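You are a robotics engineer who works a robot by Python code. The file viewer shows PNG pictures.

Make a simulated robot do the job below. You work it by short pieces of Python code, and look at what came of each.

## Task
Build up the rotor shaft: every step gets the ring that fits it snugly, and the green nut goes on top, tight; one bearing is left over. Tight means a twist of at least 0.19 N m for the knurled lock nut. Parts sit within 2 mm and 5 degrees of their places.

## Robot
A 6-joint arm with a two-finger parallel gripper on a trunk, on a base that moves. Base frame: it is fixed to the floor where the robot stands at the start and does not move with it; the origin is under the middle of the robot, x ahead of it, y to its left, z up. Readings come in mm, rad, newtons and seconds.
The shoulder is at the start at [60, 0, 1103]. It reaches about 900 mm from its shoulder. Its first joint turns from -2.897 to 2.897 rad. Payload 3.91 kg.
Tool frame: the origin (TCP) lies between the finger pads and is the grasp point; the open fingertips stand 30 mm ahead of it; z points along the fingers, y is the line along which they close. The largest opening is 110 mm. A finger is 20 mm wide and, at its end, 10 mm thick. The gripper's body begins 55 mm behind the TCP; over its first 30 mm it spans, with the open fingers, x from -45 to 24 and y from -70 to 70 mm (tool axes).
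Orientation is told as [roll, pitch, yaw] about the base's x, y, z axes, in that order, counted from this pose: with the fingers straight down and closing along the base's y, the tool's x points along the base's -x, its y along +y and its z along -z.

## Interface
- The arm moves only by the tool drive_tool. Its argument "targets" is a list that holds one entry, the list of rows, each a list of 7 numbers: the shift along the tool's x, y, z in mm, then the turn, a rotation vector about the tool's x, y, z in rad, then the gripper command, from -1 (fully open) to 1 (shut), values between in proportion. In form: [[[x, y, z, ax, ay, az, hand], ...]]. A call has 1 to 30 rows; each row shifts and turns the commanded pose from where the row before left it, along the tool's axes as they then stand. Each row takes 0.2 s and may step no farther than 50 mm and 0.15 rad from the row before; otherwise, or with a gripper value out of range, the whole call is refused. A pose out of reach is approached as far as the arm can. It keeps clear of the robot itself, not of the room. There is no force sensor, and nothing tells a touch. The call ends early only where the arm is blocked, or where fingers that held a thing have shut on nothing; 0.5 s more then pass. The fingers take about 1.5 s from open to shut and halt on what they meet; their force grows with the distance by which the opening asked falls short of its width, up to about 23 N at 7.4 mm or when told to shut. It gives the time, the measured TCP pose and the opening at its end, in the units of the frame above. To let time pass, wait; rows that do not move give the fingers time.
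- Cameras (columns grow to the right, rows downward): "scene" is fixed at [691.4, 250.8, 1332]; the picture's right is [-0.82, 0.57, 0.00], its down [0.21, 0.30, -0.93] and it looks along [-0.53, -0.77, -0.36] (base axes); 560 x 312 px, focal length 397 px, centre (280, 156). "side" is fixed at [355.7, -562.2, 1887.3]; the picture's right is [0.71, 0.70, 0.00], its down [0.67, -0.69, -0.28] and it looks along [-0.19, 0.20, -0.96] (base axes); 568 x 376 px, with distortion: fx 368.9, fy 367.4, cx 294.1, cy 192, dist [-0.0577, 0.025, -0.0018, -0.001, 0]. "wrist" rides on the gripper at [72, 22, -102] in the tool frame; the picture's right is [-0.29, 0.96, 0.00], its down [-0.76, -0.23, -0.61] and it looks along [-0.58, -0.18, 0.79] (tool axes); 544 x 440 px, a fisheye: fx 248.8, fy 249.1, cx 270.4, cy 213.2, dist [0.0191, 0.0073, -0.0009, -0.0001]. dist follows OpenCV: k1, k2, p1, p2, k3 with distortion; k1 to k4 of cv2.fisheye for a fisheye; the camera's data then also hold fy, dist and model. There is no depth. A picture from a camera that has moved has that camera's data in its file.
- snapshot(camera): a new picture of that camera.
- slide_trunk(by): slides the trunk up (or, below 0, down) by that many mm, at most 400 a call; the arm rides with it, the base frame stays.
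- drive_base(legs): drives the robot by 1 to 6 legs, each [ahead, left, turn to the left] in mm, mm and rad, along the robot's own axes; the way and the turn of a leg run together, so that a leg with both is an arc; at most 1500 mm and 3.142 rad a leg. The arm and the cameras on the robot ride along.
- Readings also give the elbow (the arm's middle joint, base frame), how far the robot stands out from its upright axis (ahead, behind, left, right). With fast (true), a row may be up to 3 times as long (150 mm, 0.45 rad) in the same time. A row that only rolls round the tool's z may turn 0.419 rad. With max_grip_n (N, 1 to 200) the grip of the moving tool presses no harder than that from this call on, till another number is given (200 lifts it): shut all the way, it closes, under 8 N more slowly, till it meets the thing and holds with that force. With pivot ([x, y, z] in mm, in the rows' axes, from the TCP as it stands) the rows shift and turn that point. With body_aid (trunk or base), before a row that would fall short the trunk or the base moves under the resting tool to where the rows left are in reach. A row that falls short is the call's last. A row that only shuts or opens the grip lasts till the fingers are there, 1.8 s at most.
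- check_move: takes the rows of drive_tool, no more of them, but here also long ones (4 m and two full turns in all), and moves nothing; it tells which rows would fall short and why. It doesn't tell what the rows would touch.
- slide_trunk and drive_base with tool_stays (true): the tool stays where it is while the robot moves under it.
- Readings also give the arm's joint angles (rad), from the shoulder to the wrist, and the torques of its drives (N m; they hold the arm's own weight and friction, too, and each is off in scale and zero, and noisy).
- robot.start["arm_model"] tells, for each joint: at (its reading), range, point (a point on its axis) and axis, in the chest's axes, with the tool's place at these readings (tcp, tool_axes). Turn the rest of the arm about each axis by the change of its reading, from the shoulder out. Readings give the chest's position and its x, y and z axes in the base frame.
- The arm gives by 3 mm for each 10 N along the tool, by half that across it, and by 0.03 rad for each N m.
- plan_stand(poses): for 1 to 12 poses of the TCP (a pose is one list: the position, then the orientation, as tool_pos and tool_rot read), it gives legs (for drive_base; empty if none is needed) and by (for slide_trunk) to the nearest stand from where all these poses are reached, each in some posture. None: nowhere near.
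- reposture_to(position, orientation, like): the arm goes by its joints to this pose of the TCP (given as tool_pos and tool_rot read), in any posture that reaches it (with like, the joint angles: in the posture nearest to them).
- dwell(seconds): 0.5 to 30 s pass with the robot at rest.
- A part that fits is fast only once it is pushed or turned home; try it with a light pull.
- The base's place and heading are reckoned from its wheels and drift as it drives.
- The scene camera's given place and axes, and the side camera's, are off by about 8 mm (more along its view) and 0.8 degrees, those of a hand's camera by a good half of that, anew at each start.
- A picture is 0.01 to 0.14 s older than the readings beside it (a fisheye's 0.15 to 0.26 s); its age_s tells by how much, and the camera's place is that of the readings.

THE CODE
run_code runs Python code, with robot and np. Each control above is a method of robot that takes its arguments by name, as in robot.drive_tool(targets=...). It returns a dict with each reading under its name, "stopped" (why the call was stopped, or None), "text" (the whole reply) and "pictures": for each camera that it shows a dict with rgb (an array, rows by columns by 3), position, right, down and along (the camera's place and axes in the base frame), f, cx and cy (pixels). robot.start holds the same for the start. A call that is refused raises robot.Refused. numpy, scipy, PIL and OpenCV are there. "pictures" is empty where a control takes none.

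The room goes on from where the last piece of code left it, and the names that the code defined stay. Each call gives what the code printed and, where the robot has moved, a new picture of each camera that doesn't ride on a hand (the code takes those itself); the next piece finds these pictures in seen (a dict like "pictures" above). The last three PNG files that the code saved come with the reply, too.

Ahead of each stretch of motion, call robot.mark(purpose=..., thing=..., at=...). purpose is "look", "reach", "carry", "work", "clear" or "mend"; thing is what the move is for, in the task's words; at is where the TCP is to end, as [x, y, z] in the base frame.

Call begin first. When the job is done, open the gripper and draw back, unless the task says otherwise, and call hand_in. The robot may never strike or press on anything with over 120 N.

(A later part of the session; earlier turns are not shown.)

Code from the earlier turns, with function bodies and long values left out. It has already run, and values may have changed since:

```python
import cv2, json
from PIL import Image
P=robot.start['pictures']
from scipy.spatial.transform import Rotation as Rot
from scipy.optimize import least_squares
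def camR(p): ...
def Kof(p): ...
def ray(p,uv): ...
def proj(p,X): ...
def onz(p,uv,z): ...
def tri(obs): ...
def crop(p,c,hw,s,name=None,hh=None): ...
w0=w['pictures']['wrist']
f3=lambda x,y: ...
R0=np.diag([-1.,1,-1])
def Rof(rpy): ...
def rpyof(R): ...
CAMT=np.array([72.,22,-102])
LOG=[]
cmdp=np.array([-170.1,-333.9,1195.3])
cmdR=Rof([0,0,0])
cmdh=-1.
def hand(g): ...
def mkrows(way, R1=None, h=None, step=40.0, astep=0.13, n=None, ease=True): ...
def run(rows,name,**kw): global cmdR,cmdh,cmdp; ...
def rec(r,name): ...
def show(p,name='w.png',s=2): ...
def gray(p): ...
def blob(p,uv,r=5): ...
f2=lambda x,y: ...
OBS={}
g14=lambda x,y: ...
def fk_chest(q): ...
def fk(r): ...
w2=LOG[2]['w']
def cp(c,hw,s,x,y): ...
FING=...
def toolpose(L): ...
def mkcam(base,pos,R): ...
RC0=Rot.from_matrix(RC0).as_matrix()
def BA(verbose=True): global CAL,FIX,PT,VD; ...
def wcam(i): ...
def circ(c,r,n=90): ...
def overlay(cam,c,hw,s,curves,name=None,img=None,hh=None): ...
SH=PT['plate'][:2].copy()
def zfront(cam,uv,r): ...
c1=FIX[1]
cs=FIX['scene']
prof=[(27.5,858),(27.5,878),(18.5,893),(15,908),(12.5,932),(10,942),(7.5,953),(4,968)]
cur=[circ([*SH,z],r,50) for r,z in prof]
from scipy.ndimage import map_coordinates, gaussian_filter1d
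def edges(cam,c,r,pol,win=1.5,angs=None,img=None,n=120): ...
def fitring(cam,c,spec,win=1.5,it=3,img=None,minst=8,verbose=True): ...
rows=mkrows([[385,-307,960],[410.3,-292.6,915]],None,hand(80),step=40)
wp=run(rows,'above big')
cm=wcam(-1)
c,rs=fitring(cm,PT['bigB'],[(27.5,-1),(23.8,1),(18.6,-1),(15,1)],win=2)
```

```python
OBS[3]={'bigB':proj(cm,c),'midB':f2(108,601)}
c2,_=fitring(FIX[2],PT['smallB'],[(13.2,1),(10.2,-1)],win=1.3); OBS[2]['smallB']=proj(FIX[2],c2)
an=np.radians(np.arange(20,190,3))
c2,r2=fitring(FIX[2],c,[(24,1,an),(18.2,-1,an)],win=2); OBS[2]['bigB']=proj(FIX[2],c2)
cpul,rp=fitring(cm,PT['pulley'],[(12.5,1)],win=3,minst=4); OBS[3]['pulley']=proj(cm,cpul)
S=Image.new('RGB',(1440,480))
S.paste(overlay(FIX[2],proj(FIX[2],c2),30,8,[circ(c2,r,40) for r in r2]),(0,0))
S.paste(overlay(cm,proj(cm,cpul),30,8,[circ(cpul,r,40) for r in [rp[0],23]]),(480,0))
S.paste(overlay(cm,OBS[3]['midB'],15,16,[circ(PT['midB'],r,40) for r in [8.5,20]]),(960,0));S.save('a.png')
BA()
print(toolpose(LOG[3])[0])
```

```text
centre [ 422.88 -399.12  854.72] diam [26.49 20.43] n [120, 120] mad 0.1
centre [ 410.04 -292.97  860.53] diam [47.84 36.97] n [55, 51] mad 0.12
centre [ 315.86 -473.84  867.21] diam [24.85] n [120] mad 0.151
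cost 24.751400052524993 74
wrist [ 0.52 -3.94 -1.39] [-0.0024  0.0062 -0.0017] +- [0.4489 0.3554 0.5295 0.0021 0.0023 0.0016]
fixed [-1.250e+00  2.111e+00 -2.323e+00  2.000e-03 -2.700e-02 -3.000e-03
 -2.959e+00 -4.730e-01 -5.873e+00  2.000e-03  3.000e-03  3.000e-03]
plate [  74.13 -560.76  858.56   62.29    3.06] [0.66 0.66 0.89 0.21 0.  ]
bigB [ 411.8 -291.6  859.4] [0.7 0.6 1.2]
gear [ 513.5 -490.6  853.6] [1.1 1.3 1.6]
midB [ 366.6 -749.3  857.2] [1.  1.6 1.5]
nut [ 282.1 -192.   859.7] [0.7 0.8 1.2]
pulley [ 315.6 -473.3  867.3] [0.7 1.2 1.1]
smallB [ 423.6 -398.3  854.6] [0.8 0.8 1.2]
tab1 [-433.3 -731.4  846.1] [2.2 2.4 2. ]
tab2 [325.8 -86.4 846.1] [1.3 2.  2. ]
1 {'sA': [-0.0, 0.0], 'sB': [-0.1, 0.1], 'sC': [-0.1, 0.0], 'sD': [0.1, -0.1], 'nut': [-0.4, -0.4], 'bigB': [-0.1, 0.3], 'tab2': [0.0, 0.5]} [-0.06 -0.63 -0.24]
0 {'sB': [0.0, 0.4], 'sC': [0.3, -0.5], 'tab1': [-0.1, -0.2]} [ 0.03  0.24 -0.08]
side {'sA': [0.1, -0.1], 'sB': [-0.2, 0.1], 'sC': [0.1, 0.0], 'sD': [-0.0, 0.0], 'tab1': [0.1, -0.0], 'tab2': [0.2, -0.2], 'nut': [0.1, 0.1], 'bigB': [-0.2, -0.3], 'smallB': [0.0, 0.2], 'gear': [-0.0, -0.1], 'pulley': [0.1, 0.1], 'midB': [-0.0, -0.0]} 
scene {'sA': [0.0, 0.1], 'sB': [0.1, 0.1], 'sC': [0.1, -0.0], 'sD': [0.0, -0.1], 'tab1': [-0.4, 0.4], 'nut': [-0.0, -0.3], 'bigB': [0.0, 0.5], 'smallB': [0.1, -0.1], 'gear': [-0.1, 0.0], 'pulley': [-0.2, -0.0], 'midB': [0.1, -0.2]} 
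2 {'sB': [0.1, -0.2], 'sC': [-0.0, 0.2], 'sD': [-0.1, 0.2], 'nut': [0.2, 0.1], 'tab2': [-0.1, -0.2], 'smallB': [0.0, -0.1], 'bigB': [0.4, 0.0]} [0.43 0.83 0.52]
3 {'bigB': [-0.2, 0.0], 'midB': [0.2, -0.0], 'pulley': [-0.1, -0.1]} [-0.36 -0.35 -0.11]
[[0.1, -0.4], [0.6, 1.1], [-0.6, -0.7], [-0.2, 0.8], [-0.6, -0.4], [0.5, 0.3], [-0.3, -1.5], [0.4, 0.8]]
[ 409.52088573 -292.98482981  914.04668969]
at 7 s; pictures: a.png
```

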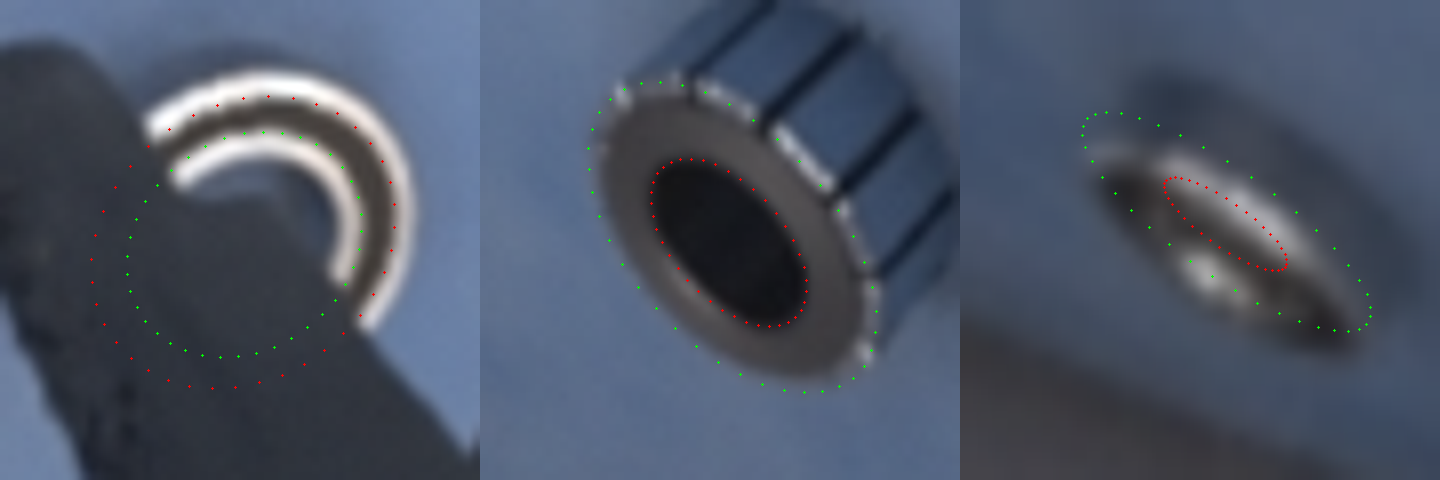

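```python
robot.mark(purpose='reach',thing='large bearing',at=[412,-291.5,880])
wp=run(mkrows([[412.4,-291.2,880]],step=15),'at big')
cm=wcam(-1)
c,rs=fitring(cm,PT['bigB'],[(24,1),(18.3,-1)],win=2)
OBS[4]={'bigB':proj(cm,c)}
cpul,rp=fitring(cm,PT['pulley'],[(12.5,1)],win=3,minst=4); OBS[4]['pulley']=proj(cm,cpul)
p,R=toolpose(LOG[-1]);print(p,R.T@(c-p))
BA()
overlay(cm,proj(cm,c),100,5,[circ(c,r) for r in rs],'a.png')
```

```text
4 at big stopped None t 8.4 gap 80.0
  cmd [ 412.4 -291.2  880. ] [ 0.    0.   -0.35]  read [411.9, -291.6, 880.2] [0.001, -0.001, -0.355]  viacam [ 412.1 -292.1  880.9] [ 1.000e-04  7.000e-04 -3.529e-01]
  q [0.695, 0.873, 0.0, 1.559, 0.0, 0.709, -0.34] tau [0.03, -20.66, 0.51, -5.16, 0.0, 0.03, 0.0] chest [0.4, -0.1, 1102.3]
centre [ 410.64 -291.64  859.43] diam [48.46 36.55] n [120, 120] mad 0.052
centre [ 313.63 -474.46  867.32] diam [24.67] n [120] mad 0.257
[ 411.11558596 -291.74517662  880.2080064 ] [ 0.48028899 -0.06400794 20.7811862 ]
cost 27.161681053086777 78
wrist [ 0.42 -3.98 -1.46] [-0.0025  0.007  -0.0021] +- [0.439  0.3445 0.5255 0.002  0.0021 0.0016]
fixed [-2.633e+00  1.545e+00 -2.836e+00  2.000e-03 -2.700e-02 -3.000e-03
 -3.126e+00 -2.580e-01 -6.847e+00  2.000e-03  4.000e-03  3.000e-03]
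plate [  73.93 -560.55  858.83   62.23    3.06] [0.64 0.64 0.87 0.21 0.  ]
bigB [ 411.1 -291.5  859.7] [0.7 0.5 1.1]
gear [ 512.7 -490.3  853.9] [1.  1.3 1.6]
midB [ 366.  -748.7  857.5] [1.  1.6 1.5]
nut [ 281.6 -192.1  860. ] [0.7 0.7 1.2]
pulley [ 314.8 -473.1  867.8] [0.6 1.1 0.9]
smallB [ 422.9 -398.   854.9] [0.8 0.8 1.2]
tab1 [-433.2 -731.3  846.5] [2.2 2.3 2. ]
tab2 [325.2 -86.6 846.4] [1.2 1.9 2. ]
1 {'sA': [-0.0, 0.0], 'sB': [-0.1, 0.1], 'sC': [-0.1, 0.0], 'sD': [0.1, -0.1], 'nut': [-0.4, -0.3], 'bigB': [-0.1, 0.4], 'tab2': [0.0, 0.5]} [-0.05 -0.6  -0.21]
0 {'sB': [0.0, 0.4], 'sC': [0.3, -0.5], 'tab1': [-0.1, -0.2]} [ 0.06  0.22 -0.05]
side {'sA': [0.1, -0.1], 'sB': [-0.2, 0.1], 'sC': [0.1, 0.0], 'sD': [-0.0, 0.0], 'tab1': [0.0, -0.0], 'tab2': [0.2, -0.2], 'nut': [0.1, 0.1], 'bigB': [-0.2, -0.3], 'smallB': [0.0, 0.2], 'gear': [-0.1, -0.1], 'pulley': [0.1, -0.0], 'midB': [-0.1, -0.0]} 
scene {'sA': [0.0, 0.1], 'sB': [0.1, 0.1], 'sC': [0.1, 0.0], 'sD': [-0.0, -0.1], 'tab1': [-0.4, 0.3], 'nut': [-0.1, -0.3], 'bigB': [0.0, 0.5], 'smallB': [0.1, -0.1], 'gear': [-0.1, 0.0], 'pulley': [-0.1, -0.1], 'midB': [0.1, -0.2]} 
2 {'sB': [0.1, -0.2], 'sC': [-0.1, 0.1], 'sD': [-0.1, 0.2], 'nut': [0.2, 0.0], 'tab2': [-0.1, -0.2], 'smallB': [0.0, -0.0], 'bigB': [0.3, -0.0]} [0.18 0.87 0.45]
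3 {'bigB': [-0.2, -0.0], 'midB': [0.2, -0.0], 'pulley': [-0.3, -0.1]} [-0.99 -0.35 -0.01]
4 {'bigB': [0.0, 0.1], 'pulley': [0.3, 0.0]} [ 0.6  -0.01 -0.11]
[[0.1, -0.5], [0.6, 1.1], [-0.6, -0.6], [-0.2, 0.8], [-0.6, -0.5], [0.5, 0.2], [-0.3, -1.4], [0.4, 0.8]]
at 8 s; pictures: scene, side, a.png
```

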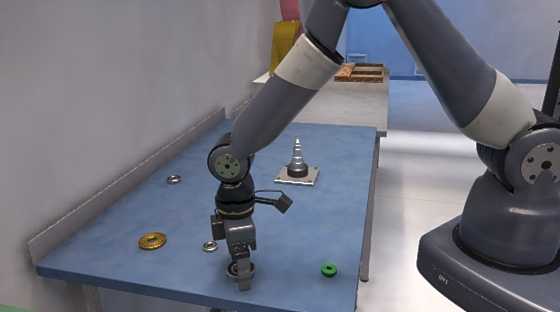

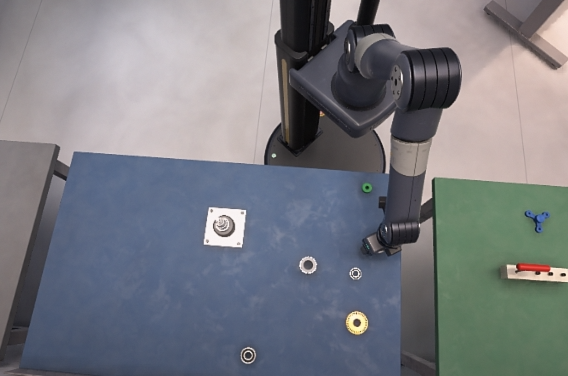

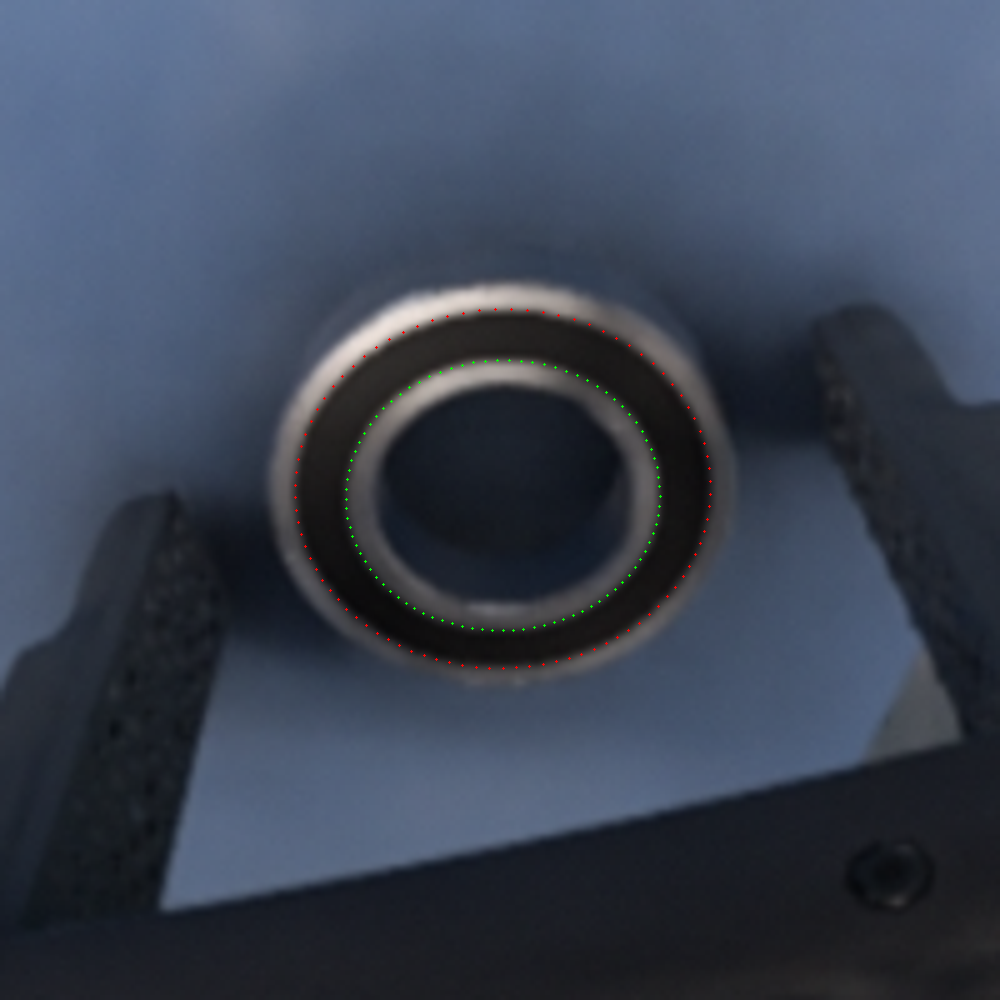

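```python
def grip(h,name,**kw): return run([[0,0,0,0,0,0,h]],name,**kw)
def tcam(i):
    # camera in a tool-fixed frame with z up (x=-tool x, y=tool y, z=-tool z)
    return mkcam(LOG[i]['w'],R0@CAL[0],R0@CAL[1])
wp=grip(1,'grip big')
c,rs=fitring(tcam(-1),[0,0,-20.5],[(24,1),(18.3,-1)],win=2)
if 50<LOG[-1]['r']['finger_gap']<57:
    robot.mark(purpose='carry',thing='large bearing',at=[74,-560.5,932])
    wp=run(mkrows([[405,-298,915],[270,-405,1005],[110,-532,1022],[74,-560.5,1011]],step=45),'big above shaft')
    c,rs=fitring(tcam(-1),[0,0,-20.5],[(24,1),(18.3,-1)],win=2)
    cm=wcam(-1);SH=PT['plate'][:2].copy()
    prof=[(29.5,857),(19,898),(15,912),(12.5,935),(10,945),(7.5,954),(4,963)]
    overlay(cm,proj(cm,[*SH,930]),80,7,[circ([*SH,z],r,50) for r,z in prof],'a.png'); show(wp)
```

```text
5 grip big stopped None t 9.7 gap 54.0
  cmd [ 412.4 -291.2  880. ] [ 0.    0.   -0.35]  read [412.2, -293.0, 879.4] [0.001, 0.001, -0.355]  viacam [ 413.  -291.7  880.1] [ 0.0008  0.0028 -0.3547]
  q [0.693, 0.874, 0.0, 1.555, -0.002, 0.714, -0.339] tau [-0.44, -21.6, 0.46, -5.4, -0.11, 0.02, 0.07] chest [0.5, -0.1, 1102.2]
centre [  0.14  -0.32 -20.5 ] diam [48.7  36.73] n [120, 120] mad 0.053
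6 big above shaft stopped None t 13.6 gap 54.0
  cmd [  74.  -560.5 1011. ] [ 0.    0.   -0.35]  read [71.8, -562.8, 1011.4] [0.001, 0.001, -0.355]  viacam [  73.1 -561.8 1011.8] [-4.000e-04  3.000e-04 -3.546e-01]
  q [1.548, 0.864, 0.0, 1.065, -0.002, 1.213, -1.192] tau [-0.58, -23.8, 0.43, -8.06, -0.16, 0.05, 0.12] chest [0.1, -1.5, 1102.4]
centre [  0.16  -0.31 -20.5 ] diam [48.73 36.75] n [119, 120] mad 0.052
at 14 s; pictures: scene, side, a.png, w.png
```

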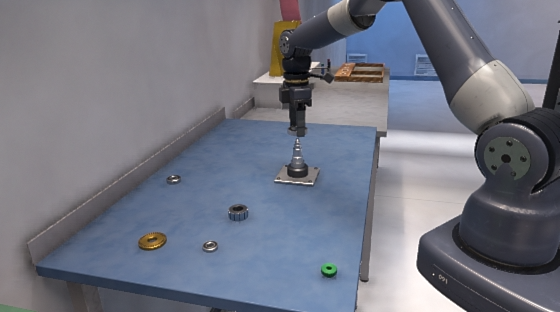

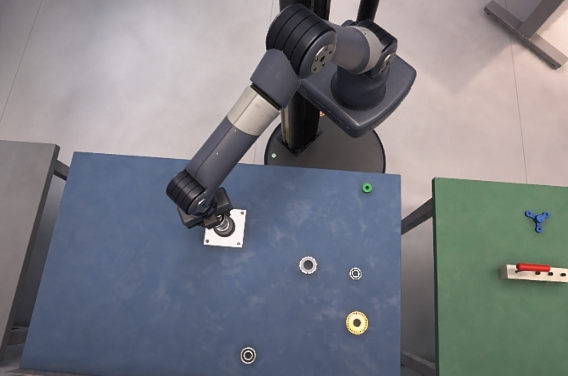

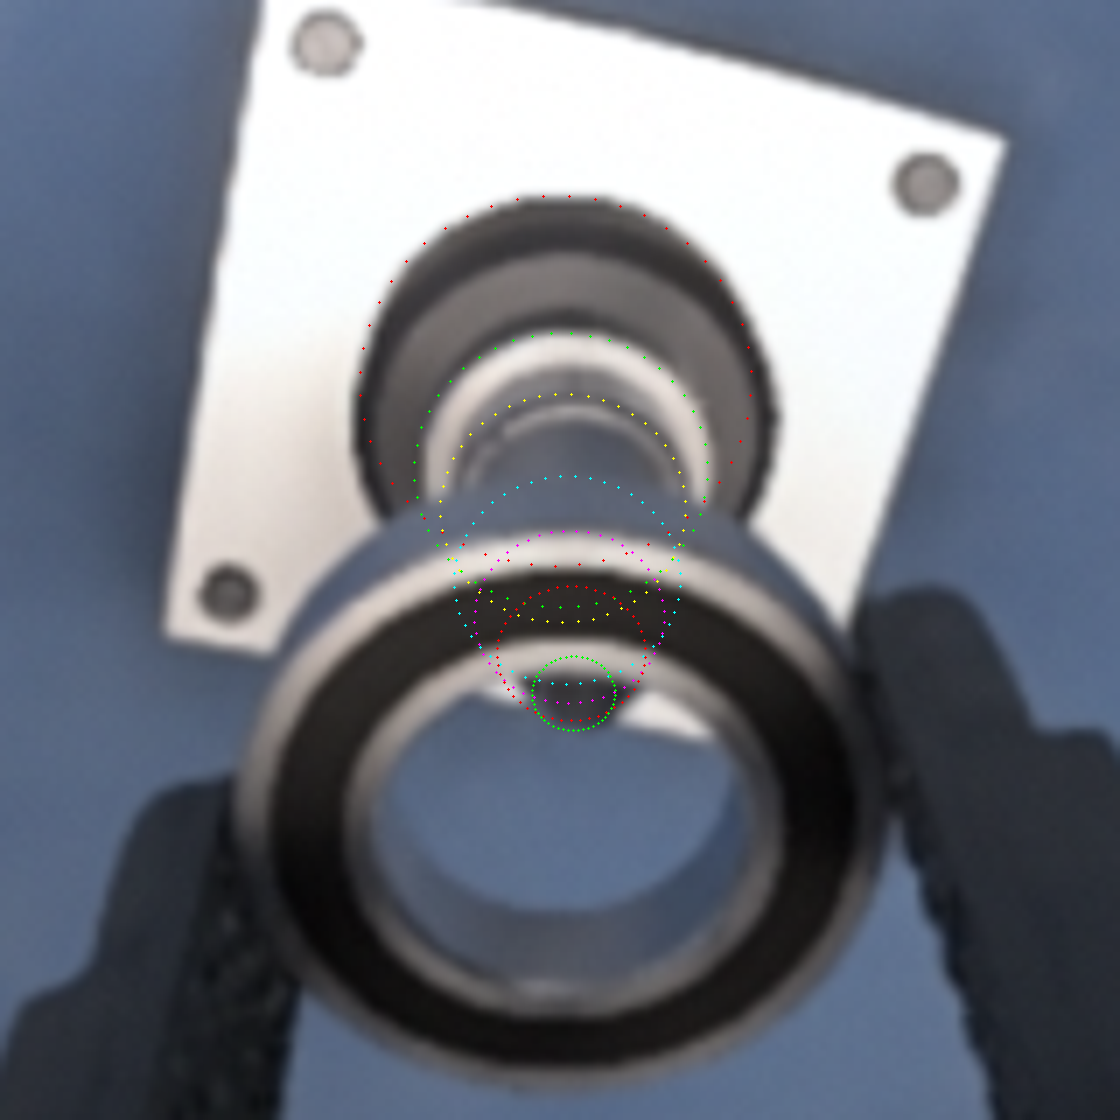

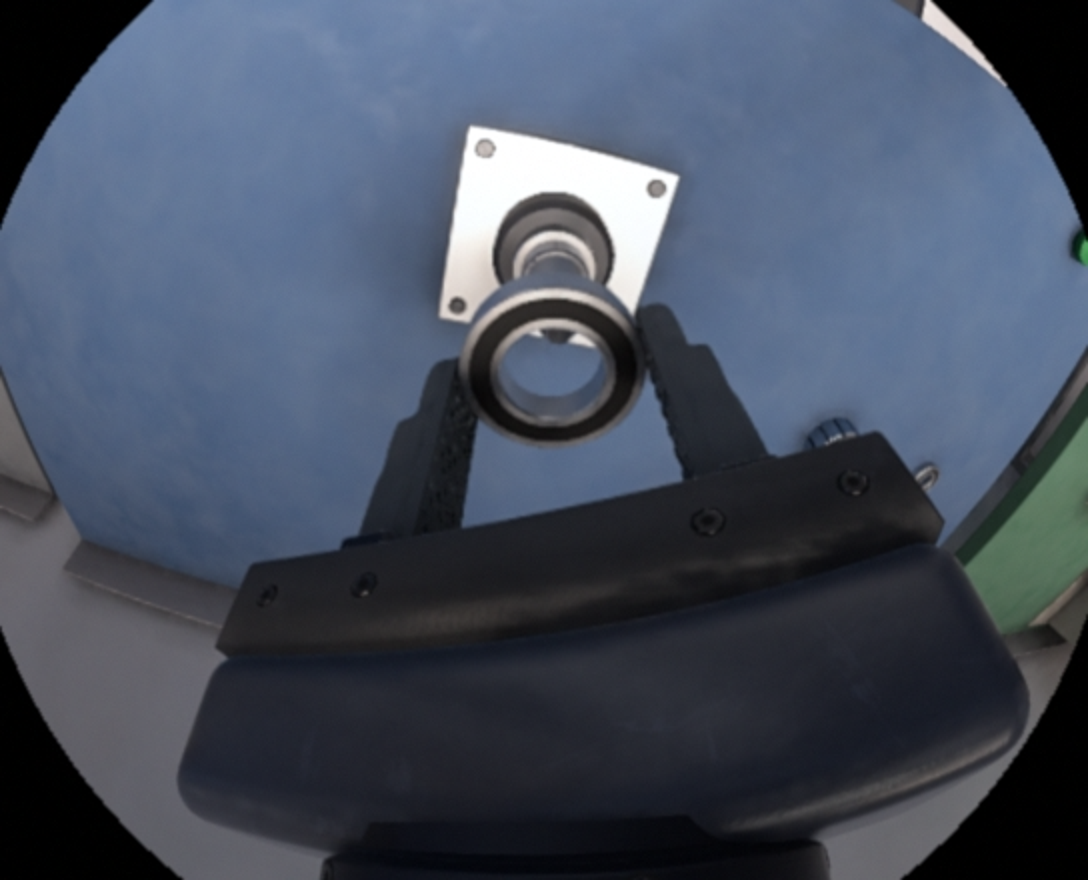

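```python
def screws(i,names=('sA','sB','sC','sD')):
    cm=wcam(i);o={}
    for n in names:
        c,rs=fitring(cm,PT[n],[(4.6,1)],win=2.0,verbose=False); o[n]=proj(cm,c); print(' ',n,(c-PT[n]).round(2),rs.round(2),end=';')
    print(); return o
OBS[6]=screws(6,('sA','sB','sD'))
OBS[1].update(screws(1)); 
BA(False); print(PT['plate'],CAL[0])
def tcp_vis(i):
    cm=wcam(i);R=camR(cm)@CAL[1].T; return cm['position']-R@CAL[0],R
print(tcp_vis(6)[0],toolpose(LOG[6])[0])
SH=PT['plate'][:2].copy()
p,R=tcp_vis(6); ring=p+R@R0@np.array([.16,-.31,-27]); err=SH-ring[:2]; print('err',err)
if np.linalg.norm(err)<2.5:
    wp=run(mkrows([[*(cmdp[:2]+0.7*err),954]],step=14),'big over s2')
    cm=wcam(-1)
    prof=[(12.5,935),(10,945),(7.5,954),(4,963)]
    overlay(cm,proj(cm,[*SH,935]),60,9,[circ([*SH,z],r,50) for r,z in prof],'a.png'); show(wp)
    crop(cm,proj(cm,[*SH,950]),34,16,'b.png')
```

```text
sA [0.54 0.68 0.  ] [4.98];  sB [0.35 0.73 0.  ] [4.89];  sD [0.29 0.76 0.  ] [4.9];
  sA [ 0.15 -0.06  0.  ] [4.95];  sB [0.24 0.2  0.  ] [4.95];  sC [0.12 0.25 0.  ] [4.93];  sD [ 0.32 -0.31  0.  ] [5.05];
[  74.21458233 -560.18620112  859.06282699   62.15261557    3.05878462] [  72.48924536   17.99023142 -103.4132806 ]
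[  72.88564738 -561.62278247 1011.24790453] [  72.98061808 -561.34942828 1011.1992394 ]
err [1.33433735 1.76539421]
7 big over s2 stopped None t 15.3 gap 54.0
  cmd [  74.9 -559.3  954. ] [ 0.    0.   -0.35]  read [74.4, -559.7, 953.5] [0.003, 0.001, -0.355]  viacam [  75.3 -559.2  955.2] [ 0.0005  0.0018 -0.3549]
  q [1.545, 0.935, 0.0, 1.122, -0.002, 1.084, -1.19] tau [-0.19, -24.63, 0.43, -7.64, -0.12, 0.15, 0.05] chest [0.1, -1.5, 1102.4]
at 15 s; pictures: scene, side, a.png, w.png, b.png
```

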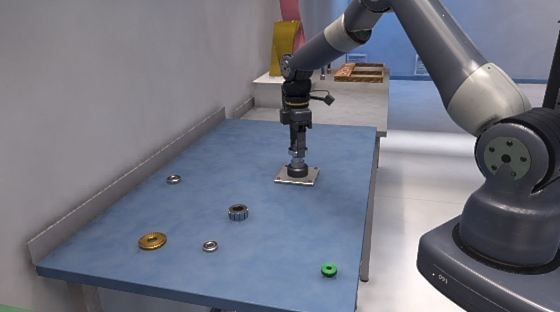

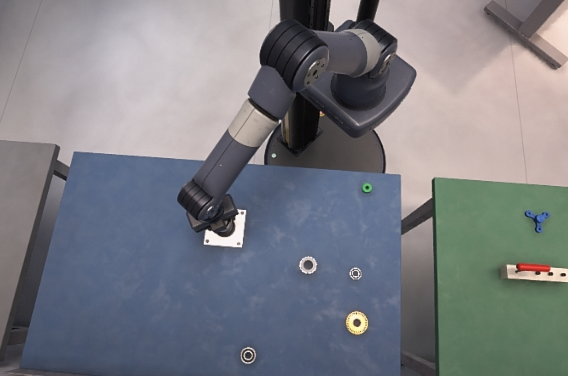

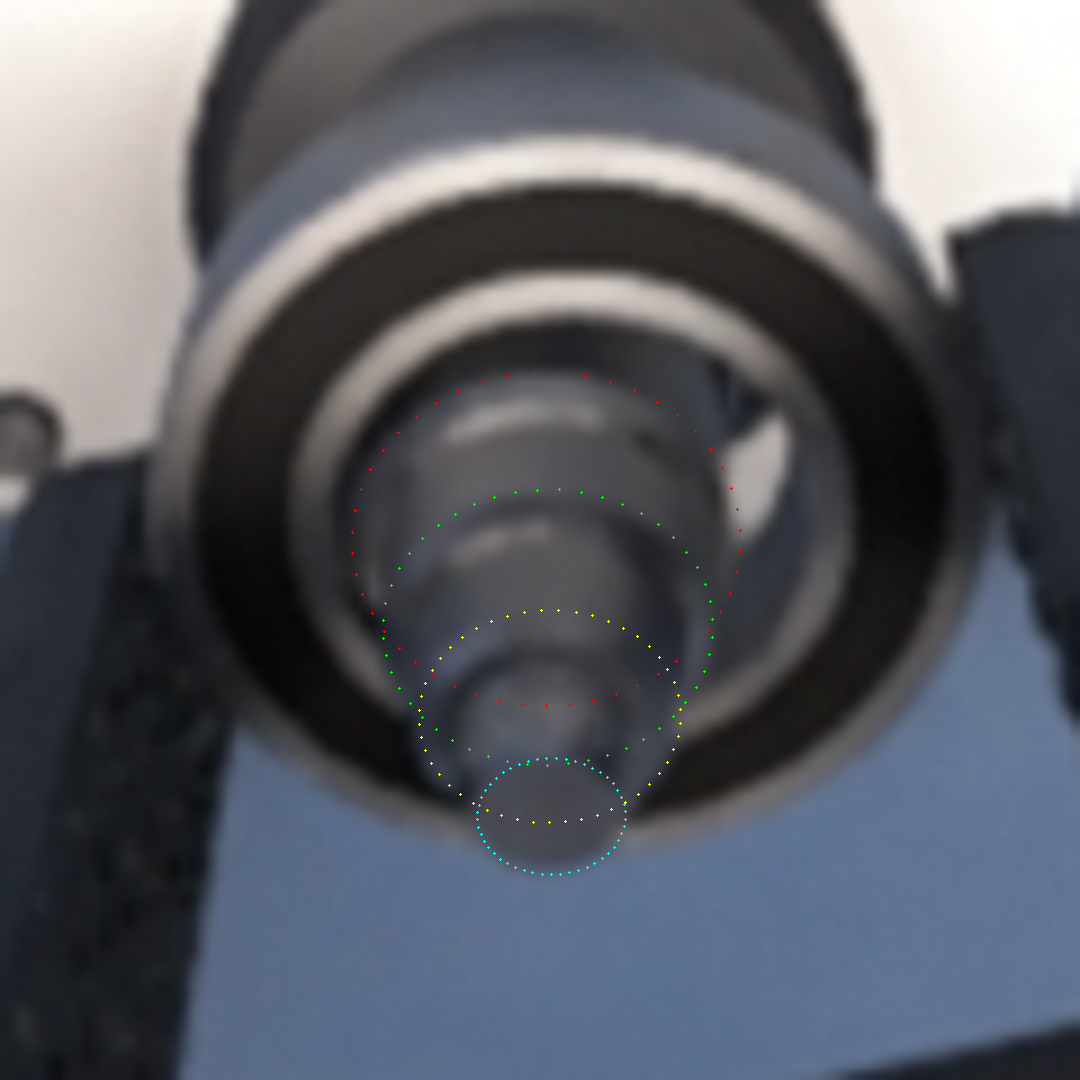

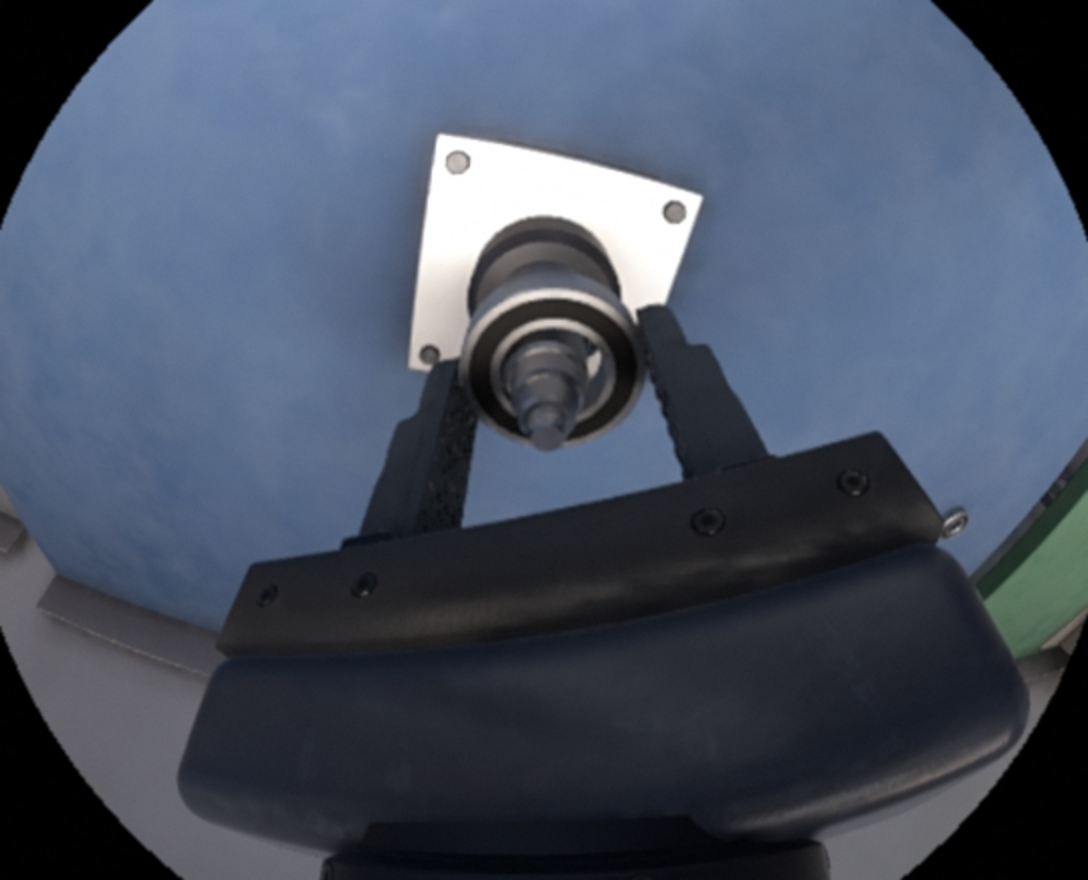

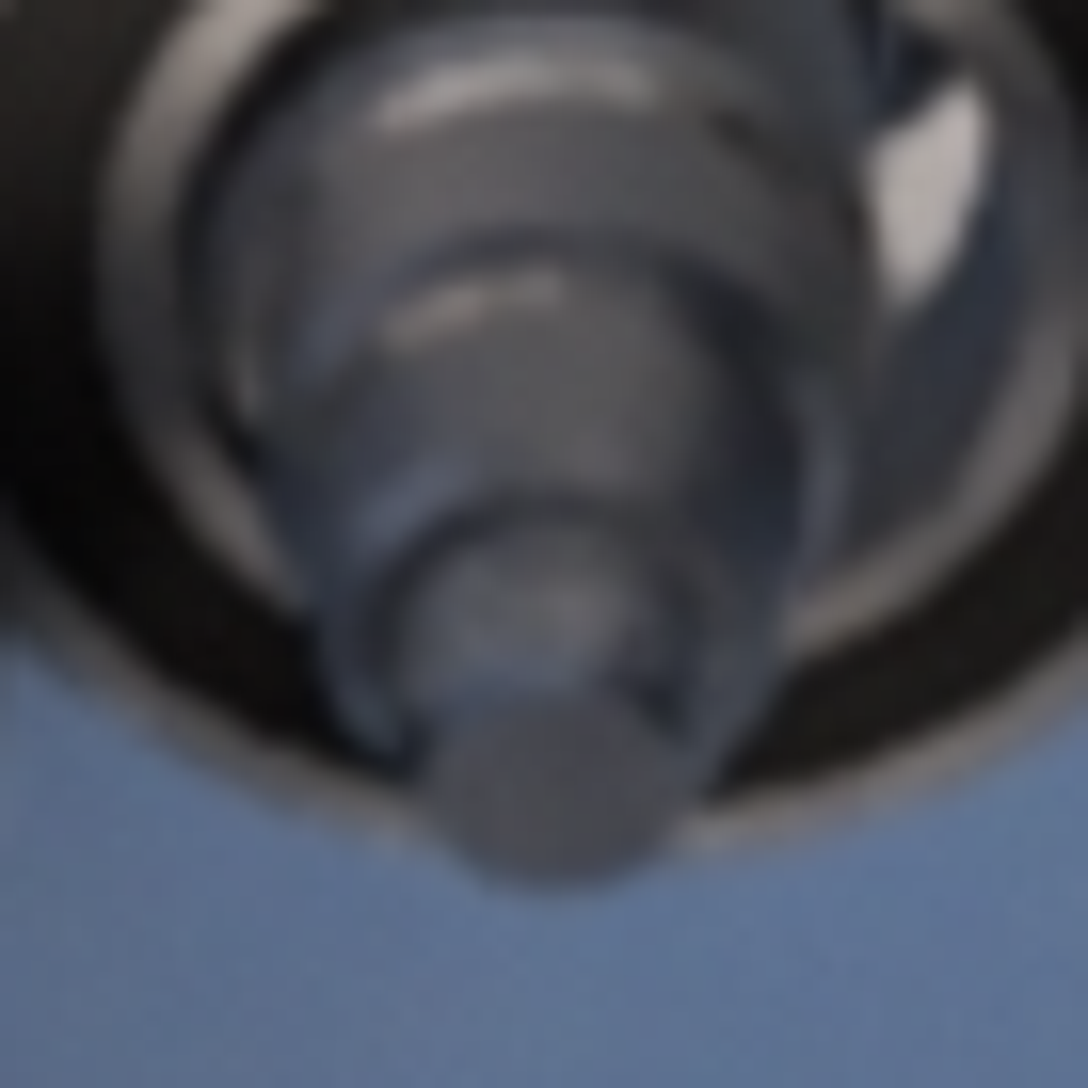

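```python
ctip=proj(cm,[*SH,950])
OBS[7]=screws(7,('sA','sB','sD')); OBS[7]['tip']=cp(ctip,34,16,553,788)
OBS[1]['tip']=cp((273,195),40,14,566,968); OBS['scene']['tip']=g14(428,95)
BA(False); print(PT['plate'],PT['tip'],CAL[0])
SH=PT['plate'][:2].copy()
c,rs=fitring(tcam(-1),[0,0,-20.5],[(24,1),(18.3,-1)],win=2)
p,R=tcp_vis(7); print(p,toolpose(LOG[7])[0]); ring=p+R@R0@c; print('err',SH-ring[:2],PT['tip'][:2]-ring[:2])
print(PT['bigB'],tcp_vis(4)[0])
cm=wcam(7)
g=np.clip((cm['rgb']/255.)**0.7*1.5*255-40,0,255).astype(np.uint8)
prof=[(12.5,935),(10,945),(7.5,954),(3.5,PT['tip'][2])]
overlay(cm,proj(cm,[*SH,940]),45,12,[circ([*SH,z],r,50) for r,z in prof]+[circ(ring,15)],'a.png',img=g)
```

```text
sA [-0.7  -0.41  0.  ] [4.86];  sB [-0.81 -0.21  0.  ] [4.87];  sD [-0.71 -0.29  0.  ] [4.99];
[  73.9540402  -560.28010175  858.89216205   62.20465831    3.05884852] [  74.70634431 -560.48326138  962.75221214] [  72.3804899    17.96821005 -103.47603775]
centre [  0.16  -0.32 -20.5 ] diam [48.72 36.73] n [109, 103] mad 0.052
[  75.28354454 -558.09550847  954.74277554] [  74.82429959 -558.23466878  954.44627775]
err [-1.33704878 -1.85058208] [-0.58474467 -2.0537417 ]
[ 411.09150466 -291.52365715  859.63785369] [ 411.70453461 -291.7225974   880.07787787]
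at 15 s; pictures: a.png
```

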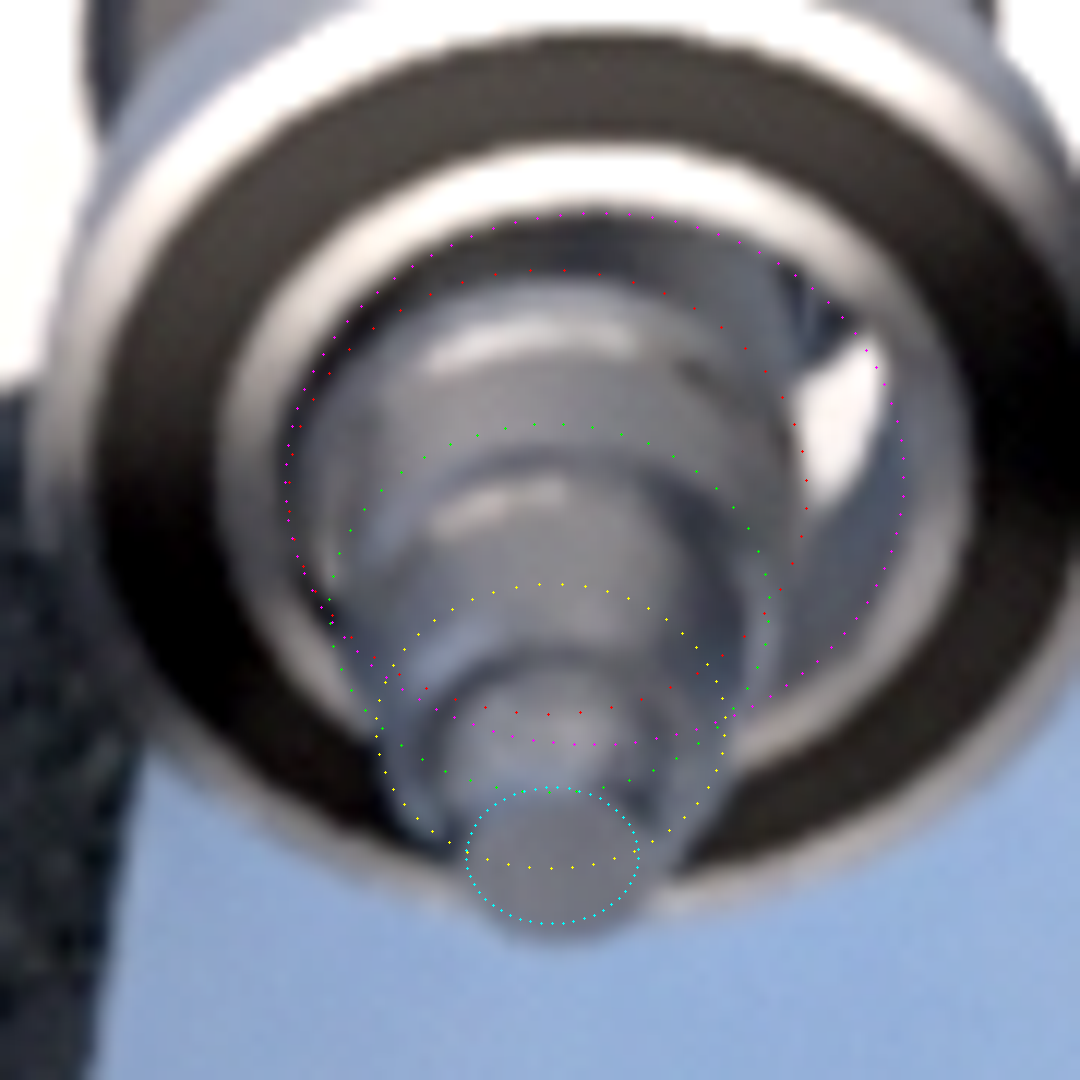

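```python
def vis(i=None,names=('sA','sB','sD')):
    i=len(LOG)-1 if i is None else i
    OBS[i]=screws(i,names); BA(False); p,R=tcp_vis(i); print('  vis tcp',p.round(2),'kin',toolpose(LOG[i])[0].round(2),'shaft',PT['plate'][:3].round(2),PT['tip'].round(2)); return p,R
def seq(way,h=None):
    rows=[];p=cmdp.copy()
    for x in way:
        x=np.array(x,float); rows.append([*map(float,cmdR.T@(x-p)),0,0,0,float(cmdh if h is None else h)]);p=x
    return rows
wp=run(seq([[74.4,-560.8,953],[74.3,-561.1,951],[74.3,-561.1,948],[74.3,-561.1,945],[74.3,-561.1,942],[74.3,-561.1,939]]),'big on s1')
p,R=vis()
c,rs=fitring(tcam(-1),[0,0,-20.5],[(24,1),(18.3,-1)],win=2)
crop(wp,(276,180),60,9,'a.png')
```

```text
8 big on s1 stopped None t 16.9 gap 54.0
  cmd [  74.3 -561.1  939. ] [ 0.    0.   -0.35]  read [73.1, -561.0, 939.6] [0.003, 0.001, -0.355]  viacam [  75.4 -560.2  939.5] [ 0.0018  0.0012 -0.3544]
  q [1.545, 0.965, 0.0, 1.115, -0.002, 1.063, -1.189] tau [-0.62, -24.55, 0.38, -7.7, -0.07, -0.08, 0.13] chest [0.1, -1.5, 1102.3]
  sA [0.08 0.32 0.  ] [4.76];  sB [-0.65 -0.17  0.  ] [4.91];  sD [-0.33  1.33  0.  ] [5.19];
  vis tcp [  74.73 -560.35  940.29] kin [  74.69 -560.23  939.63] shaft [  73.92 -560.17  858.49] [  74.71 -560.5   962.47]
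centre [  0.18  -0.34 -20.5 ] diam [48.72 36.77] n [98, 98] mad 0.052
at 17 s; pictures: scene, side, a.png
```

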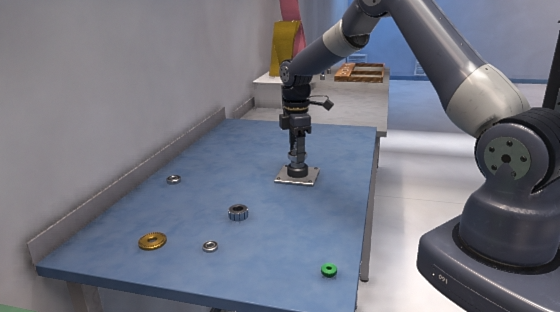

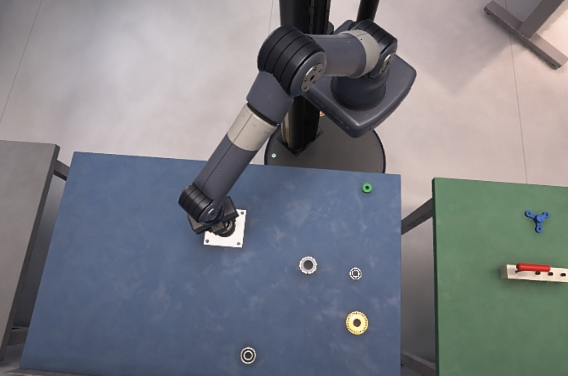

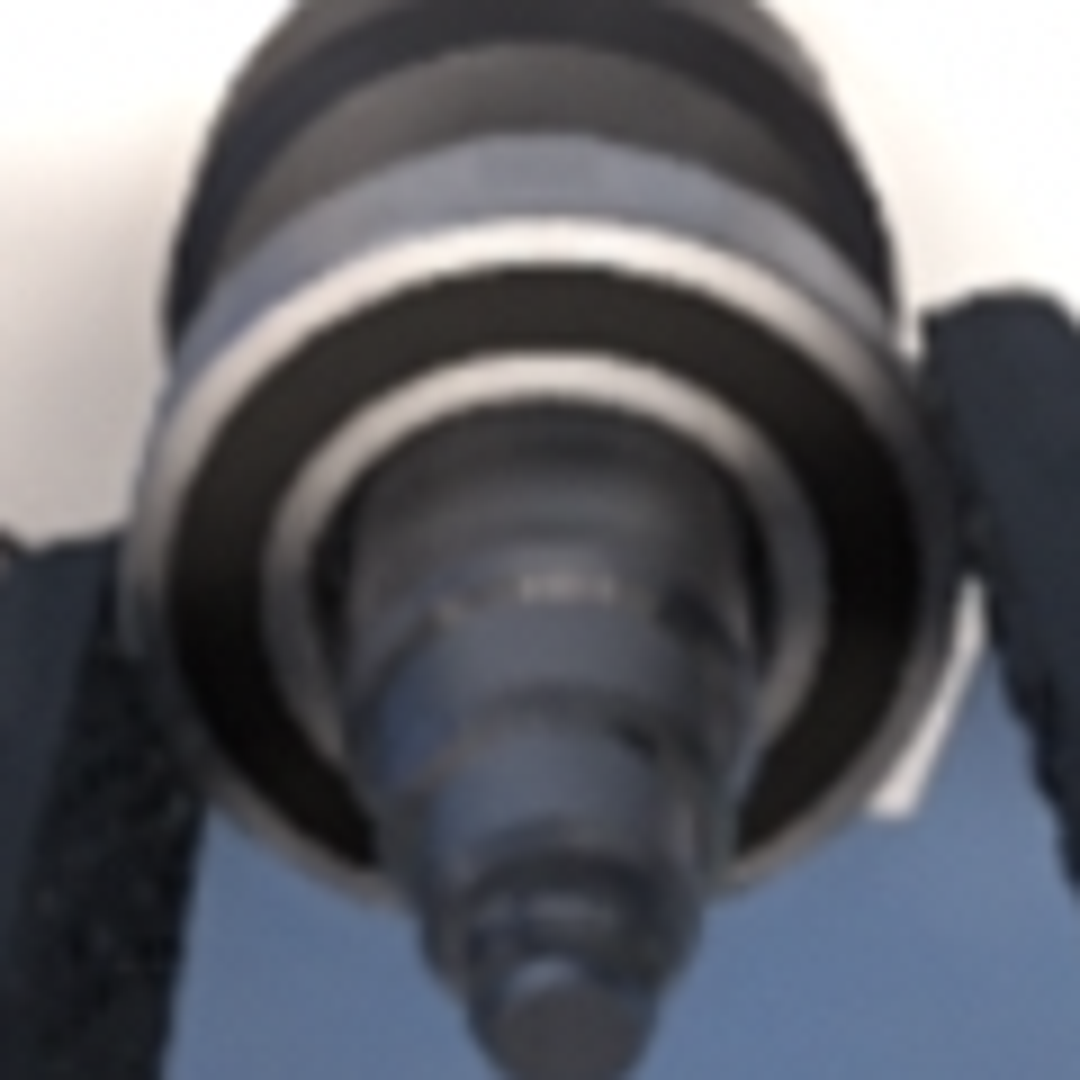

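```python
del OBS[8]['sD']
robot.mark(purpose='work',thing='large bearing',at=[74.3,-560.5,931.5])
wp=run(seq([[74.3,-561.1,z] for z in [936,933,931,929,927,925.5,925.5]]),'big press')
p,R=vis(names=('sA','sB'))
c,rs=fitring(tcam(-1),[0,0,-20.5],[(24,1),(18.3,-1)],win=2)
crop(wp,(276,190),70,8,'a.png')
```

```text
9 big press stopped None t 18.3 gap 54.0
  cmd [  74.3 -561.1  925.5] [ 0.    0.   -0.35]  read [74.6, -561.3, 930.1] [0.001, 0.001, -0.355]  viacam [  75.7 -560.4  931. ] [ 0.0006 -0.0008 -0.3519]
  q [1.545, 0.983, 0.0, 1.115, -0.002, 1.044, -1.19] tau [-0.13, -19.68, 0.36, -6.6, -0.23, -0.74, 0.1] chest [0.1, -0.0, 1103.2]
  sA [ 0.41 -1.    0.  ] [5.];  sB [ 0.41 -0.68  0.  ] [5.];
  vis tcp [  74.71 -560.45  930.05] kin [  74.97 -561.    930.15] shaft [  74.   -560.39  858.66] [  74.77 -560.62  962.6 ]
centre [  0.21  -0.32 -20.5 ] diam [48.78 36.78] n [85, 92] mad 0.051
at 18 s; pictures: scene, side, a.png
```

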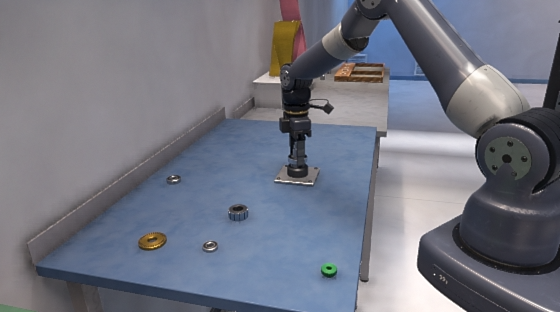

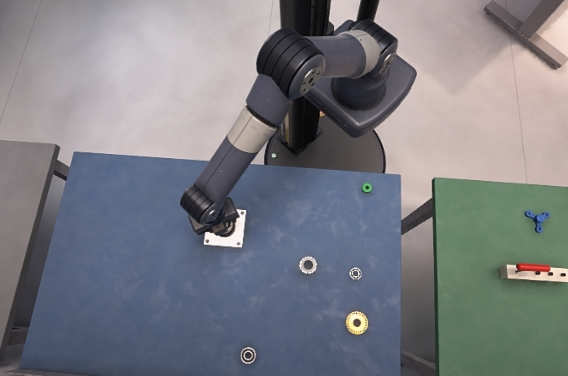

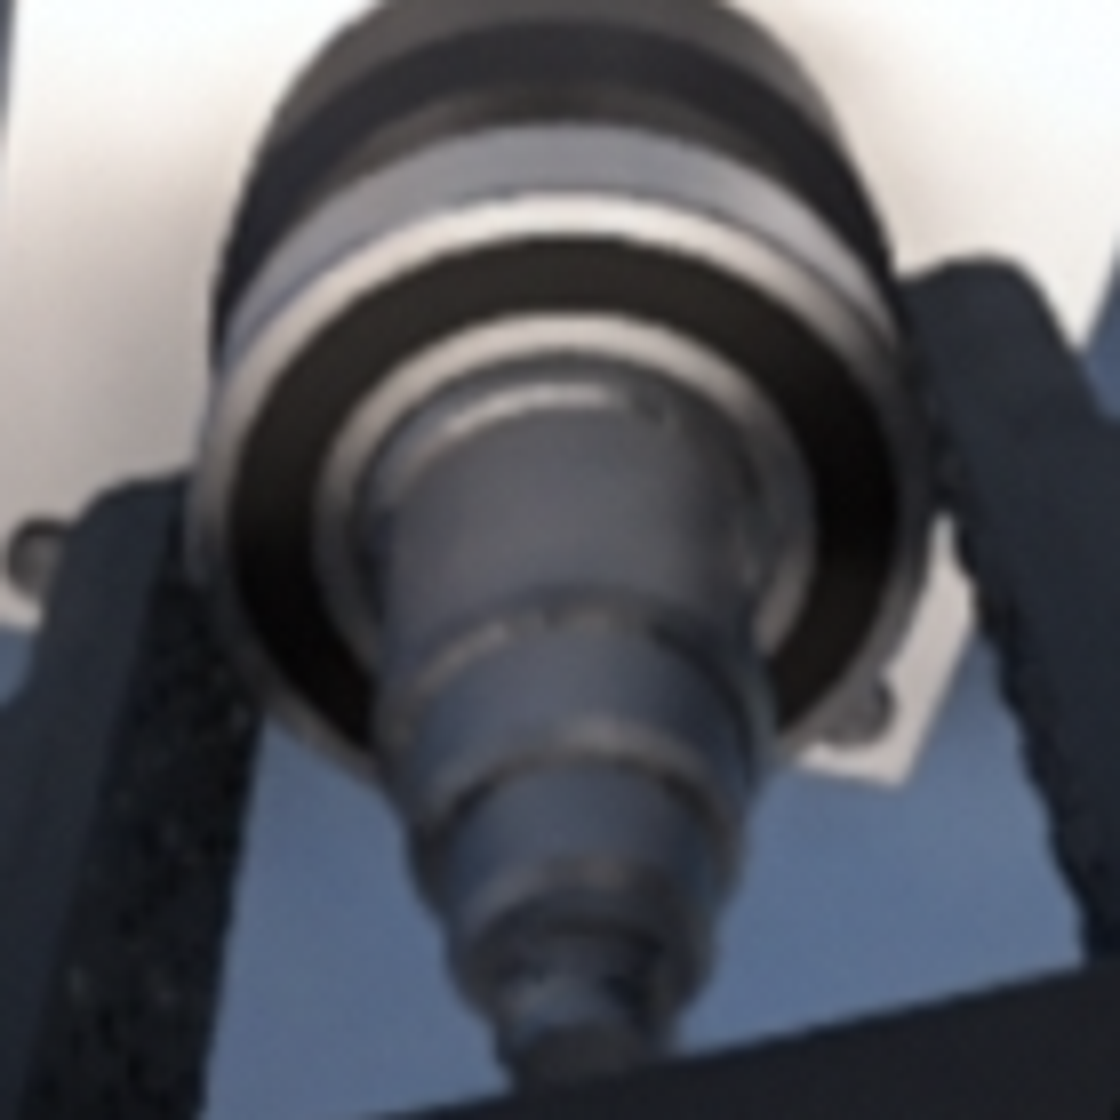

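```python
wp=run(seq([[74.3,-560.8,z] for z in [929,931.5,932.5,932.5]]),'big pull')
p,R=vis(names=('sA','sB'))
c,rs=fitring(tcam(-1),[0,0,-20.5],[(24,1),(18.3,-1)],win=2)
crop(wp,(276,190),70,8,'a.png')
print(OBS[9],OBS[10])
```

```text
10 big pull stopped None t 19.2 gap 54.0
  cmd [  74.3 -560.8  932.5] [ 0.    0.   -0.35]  read [74.5, -561.7, 932.9] [0.003, -0.001, -0.355]  viacam [  74.4 -561.   932.5] [ 0.0031  0.0004 -0.3545]
  q [1.546, 0.976, 0.0, 1.119, 0.0, 1.049, -1.192] tau [1.37, -24.99, 0.39, -8.25, -0.59, 0.03, 0.04] chest [-0.3, -2.3, 1102.3]
  sA [ 0.29 -0.03  0.  ] [4.88];  sB [0.69 0.51 0.  ] [4.96];
  vis tcp [  74.33 -560.23  932.16] kin [  74.59 -560.07  932.47] shaft [  74.08 -560.35  858.85] [  74.81 -560.55  962.71]
centre [  0.2   -0.32 -20.5 ] diam [48.79 36.76] n [91, 92] mad 0.053
{'sA': array([226.02754673,  83.60592664]), 'sB': array([347.78206282, 112.13533903])} {'sA': array([226.30246338,  83.79675534]), 'sB': array([347.21518764, 112.0989299 ])}
at 19 s; pictures: scene, side, a.png
```

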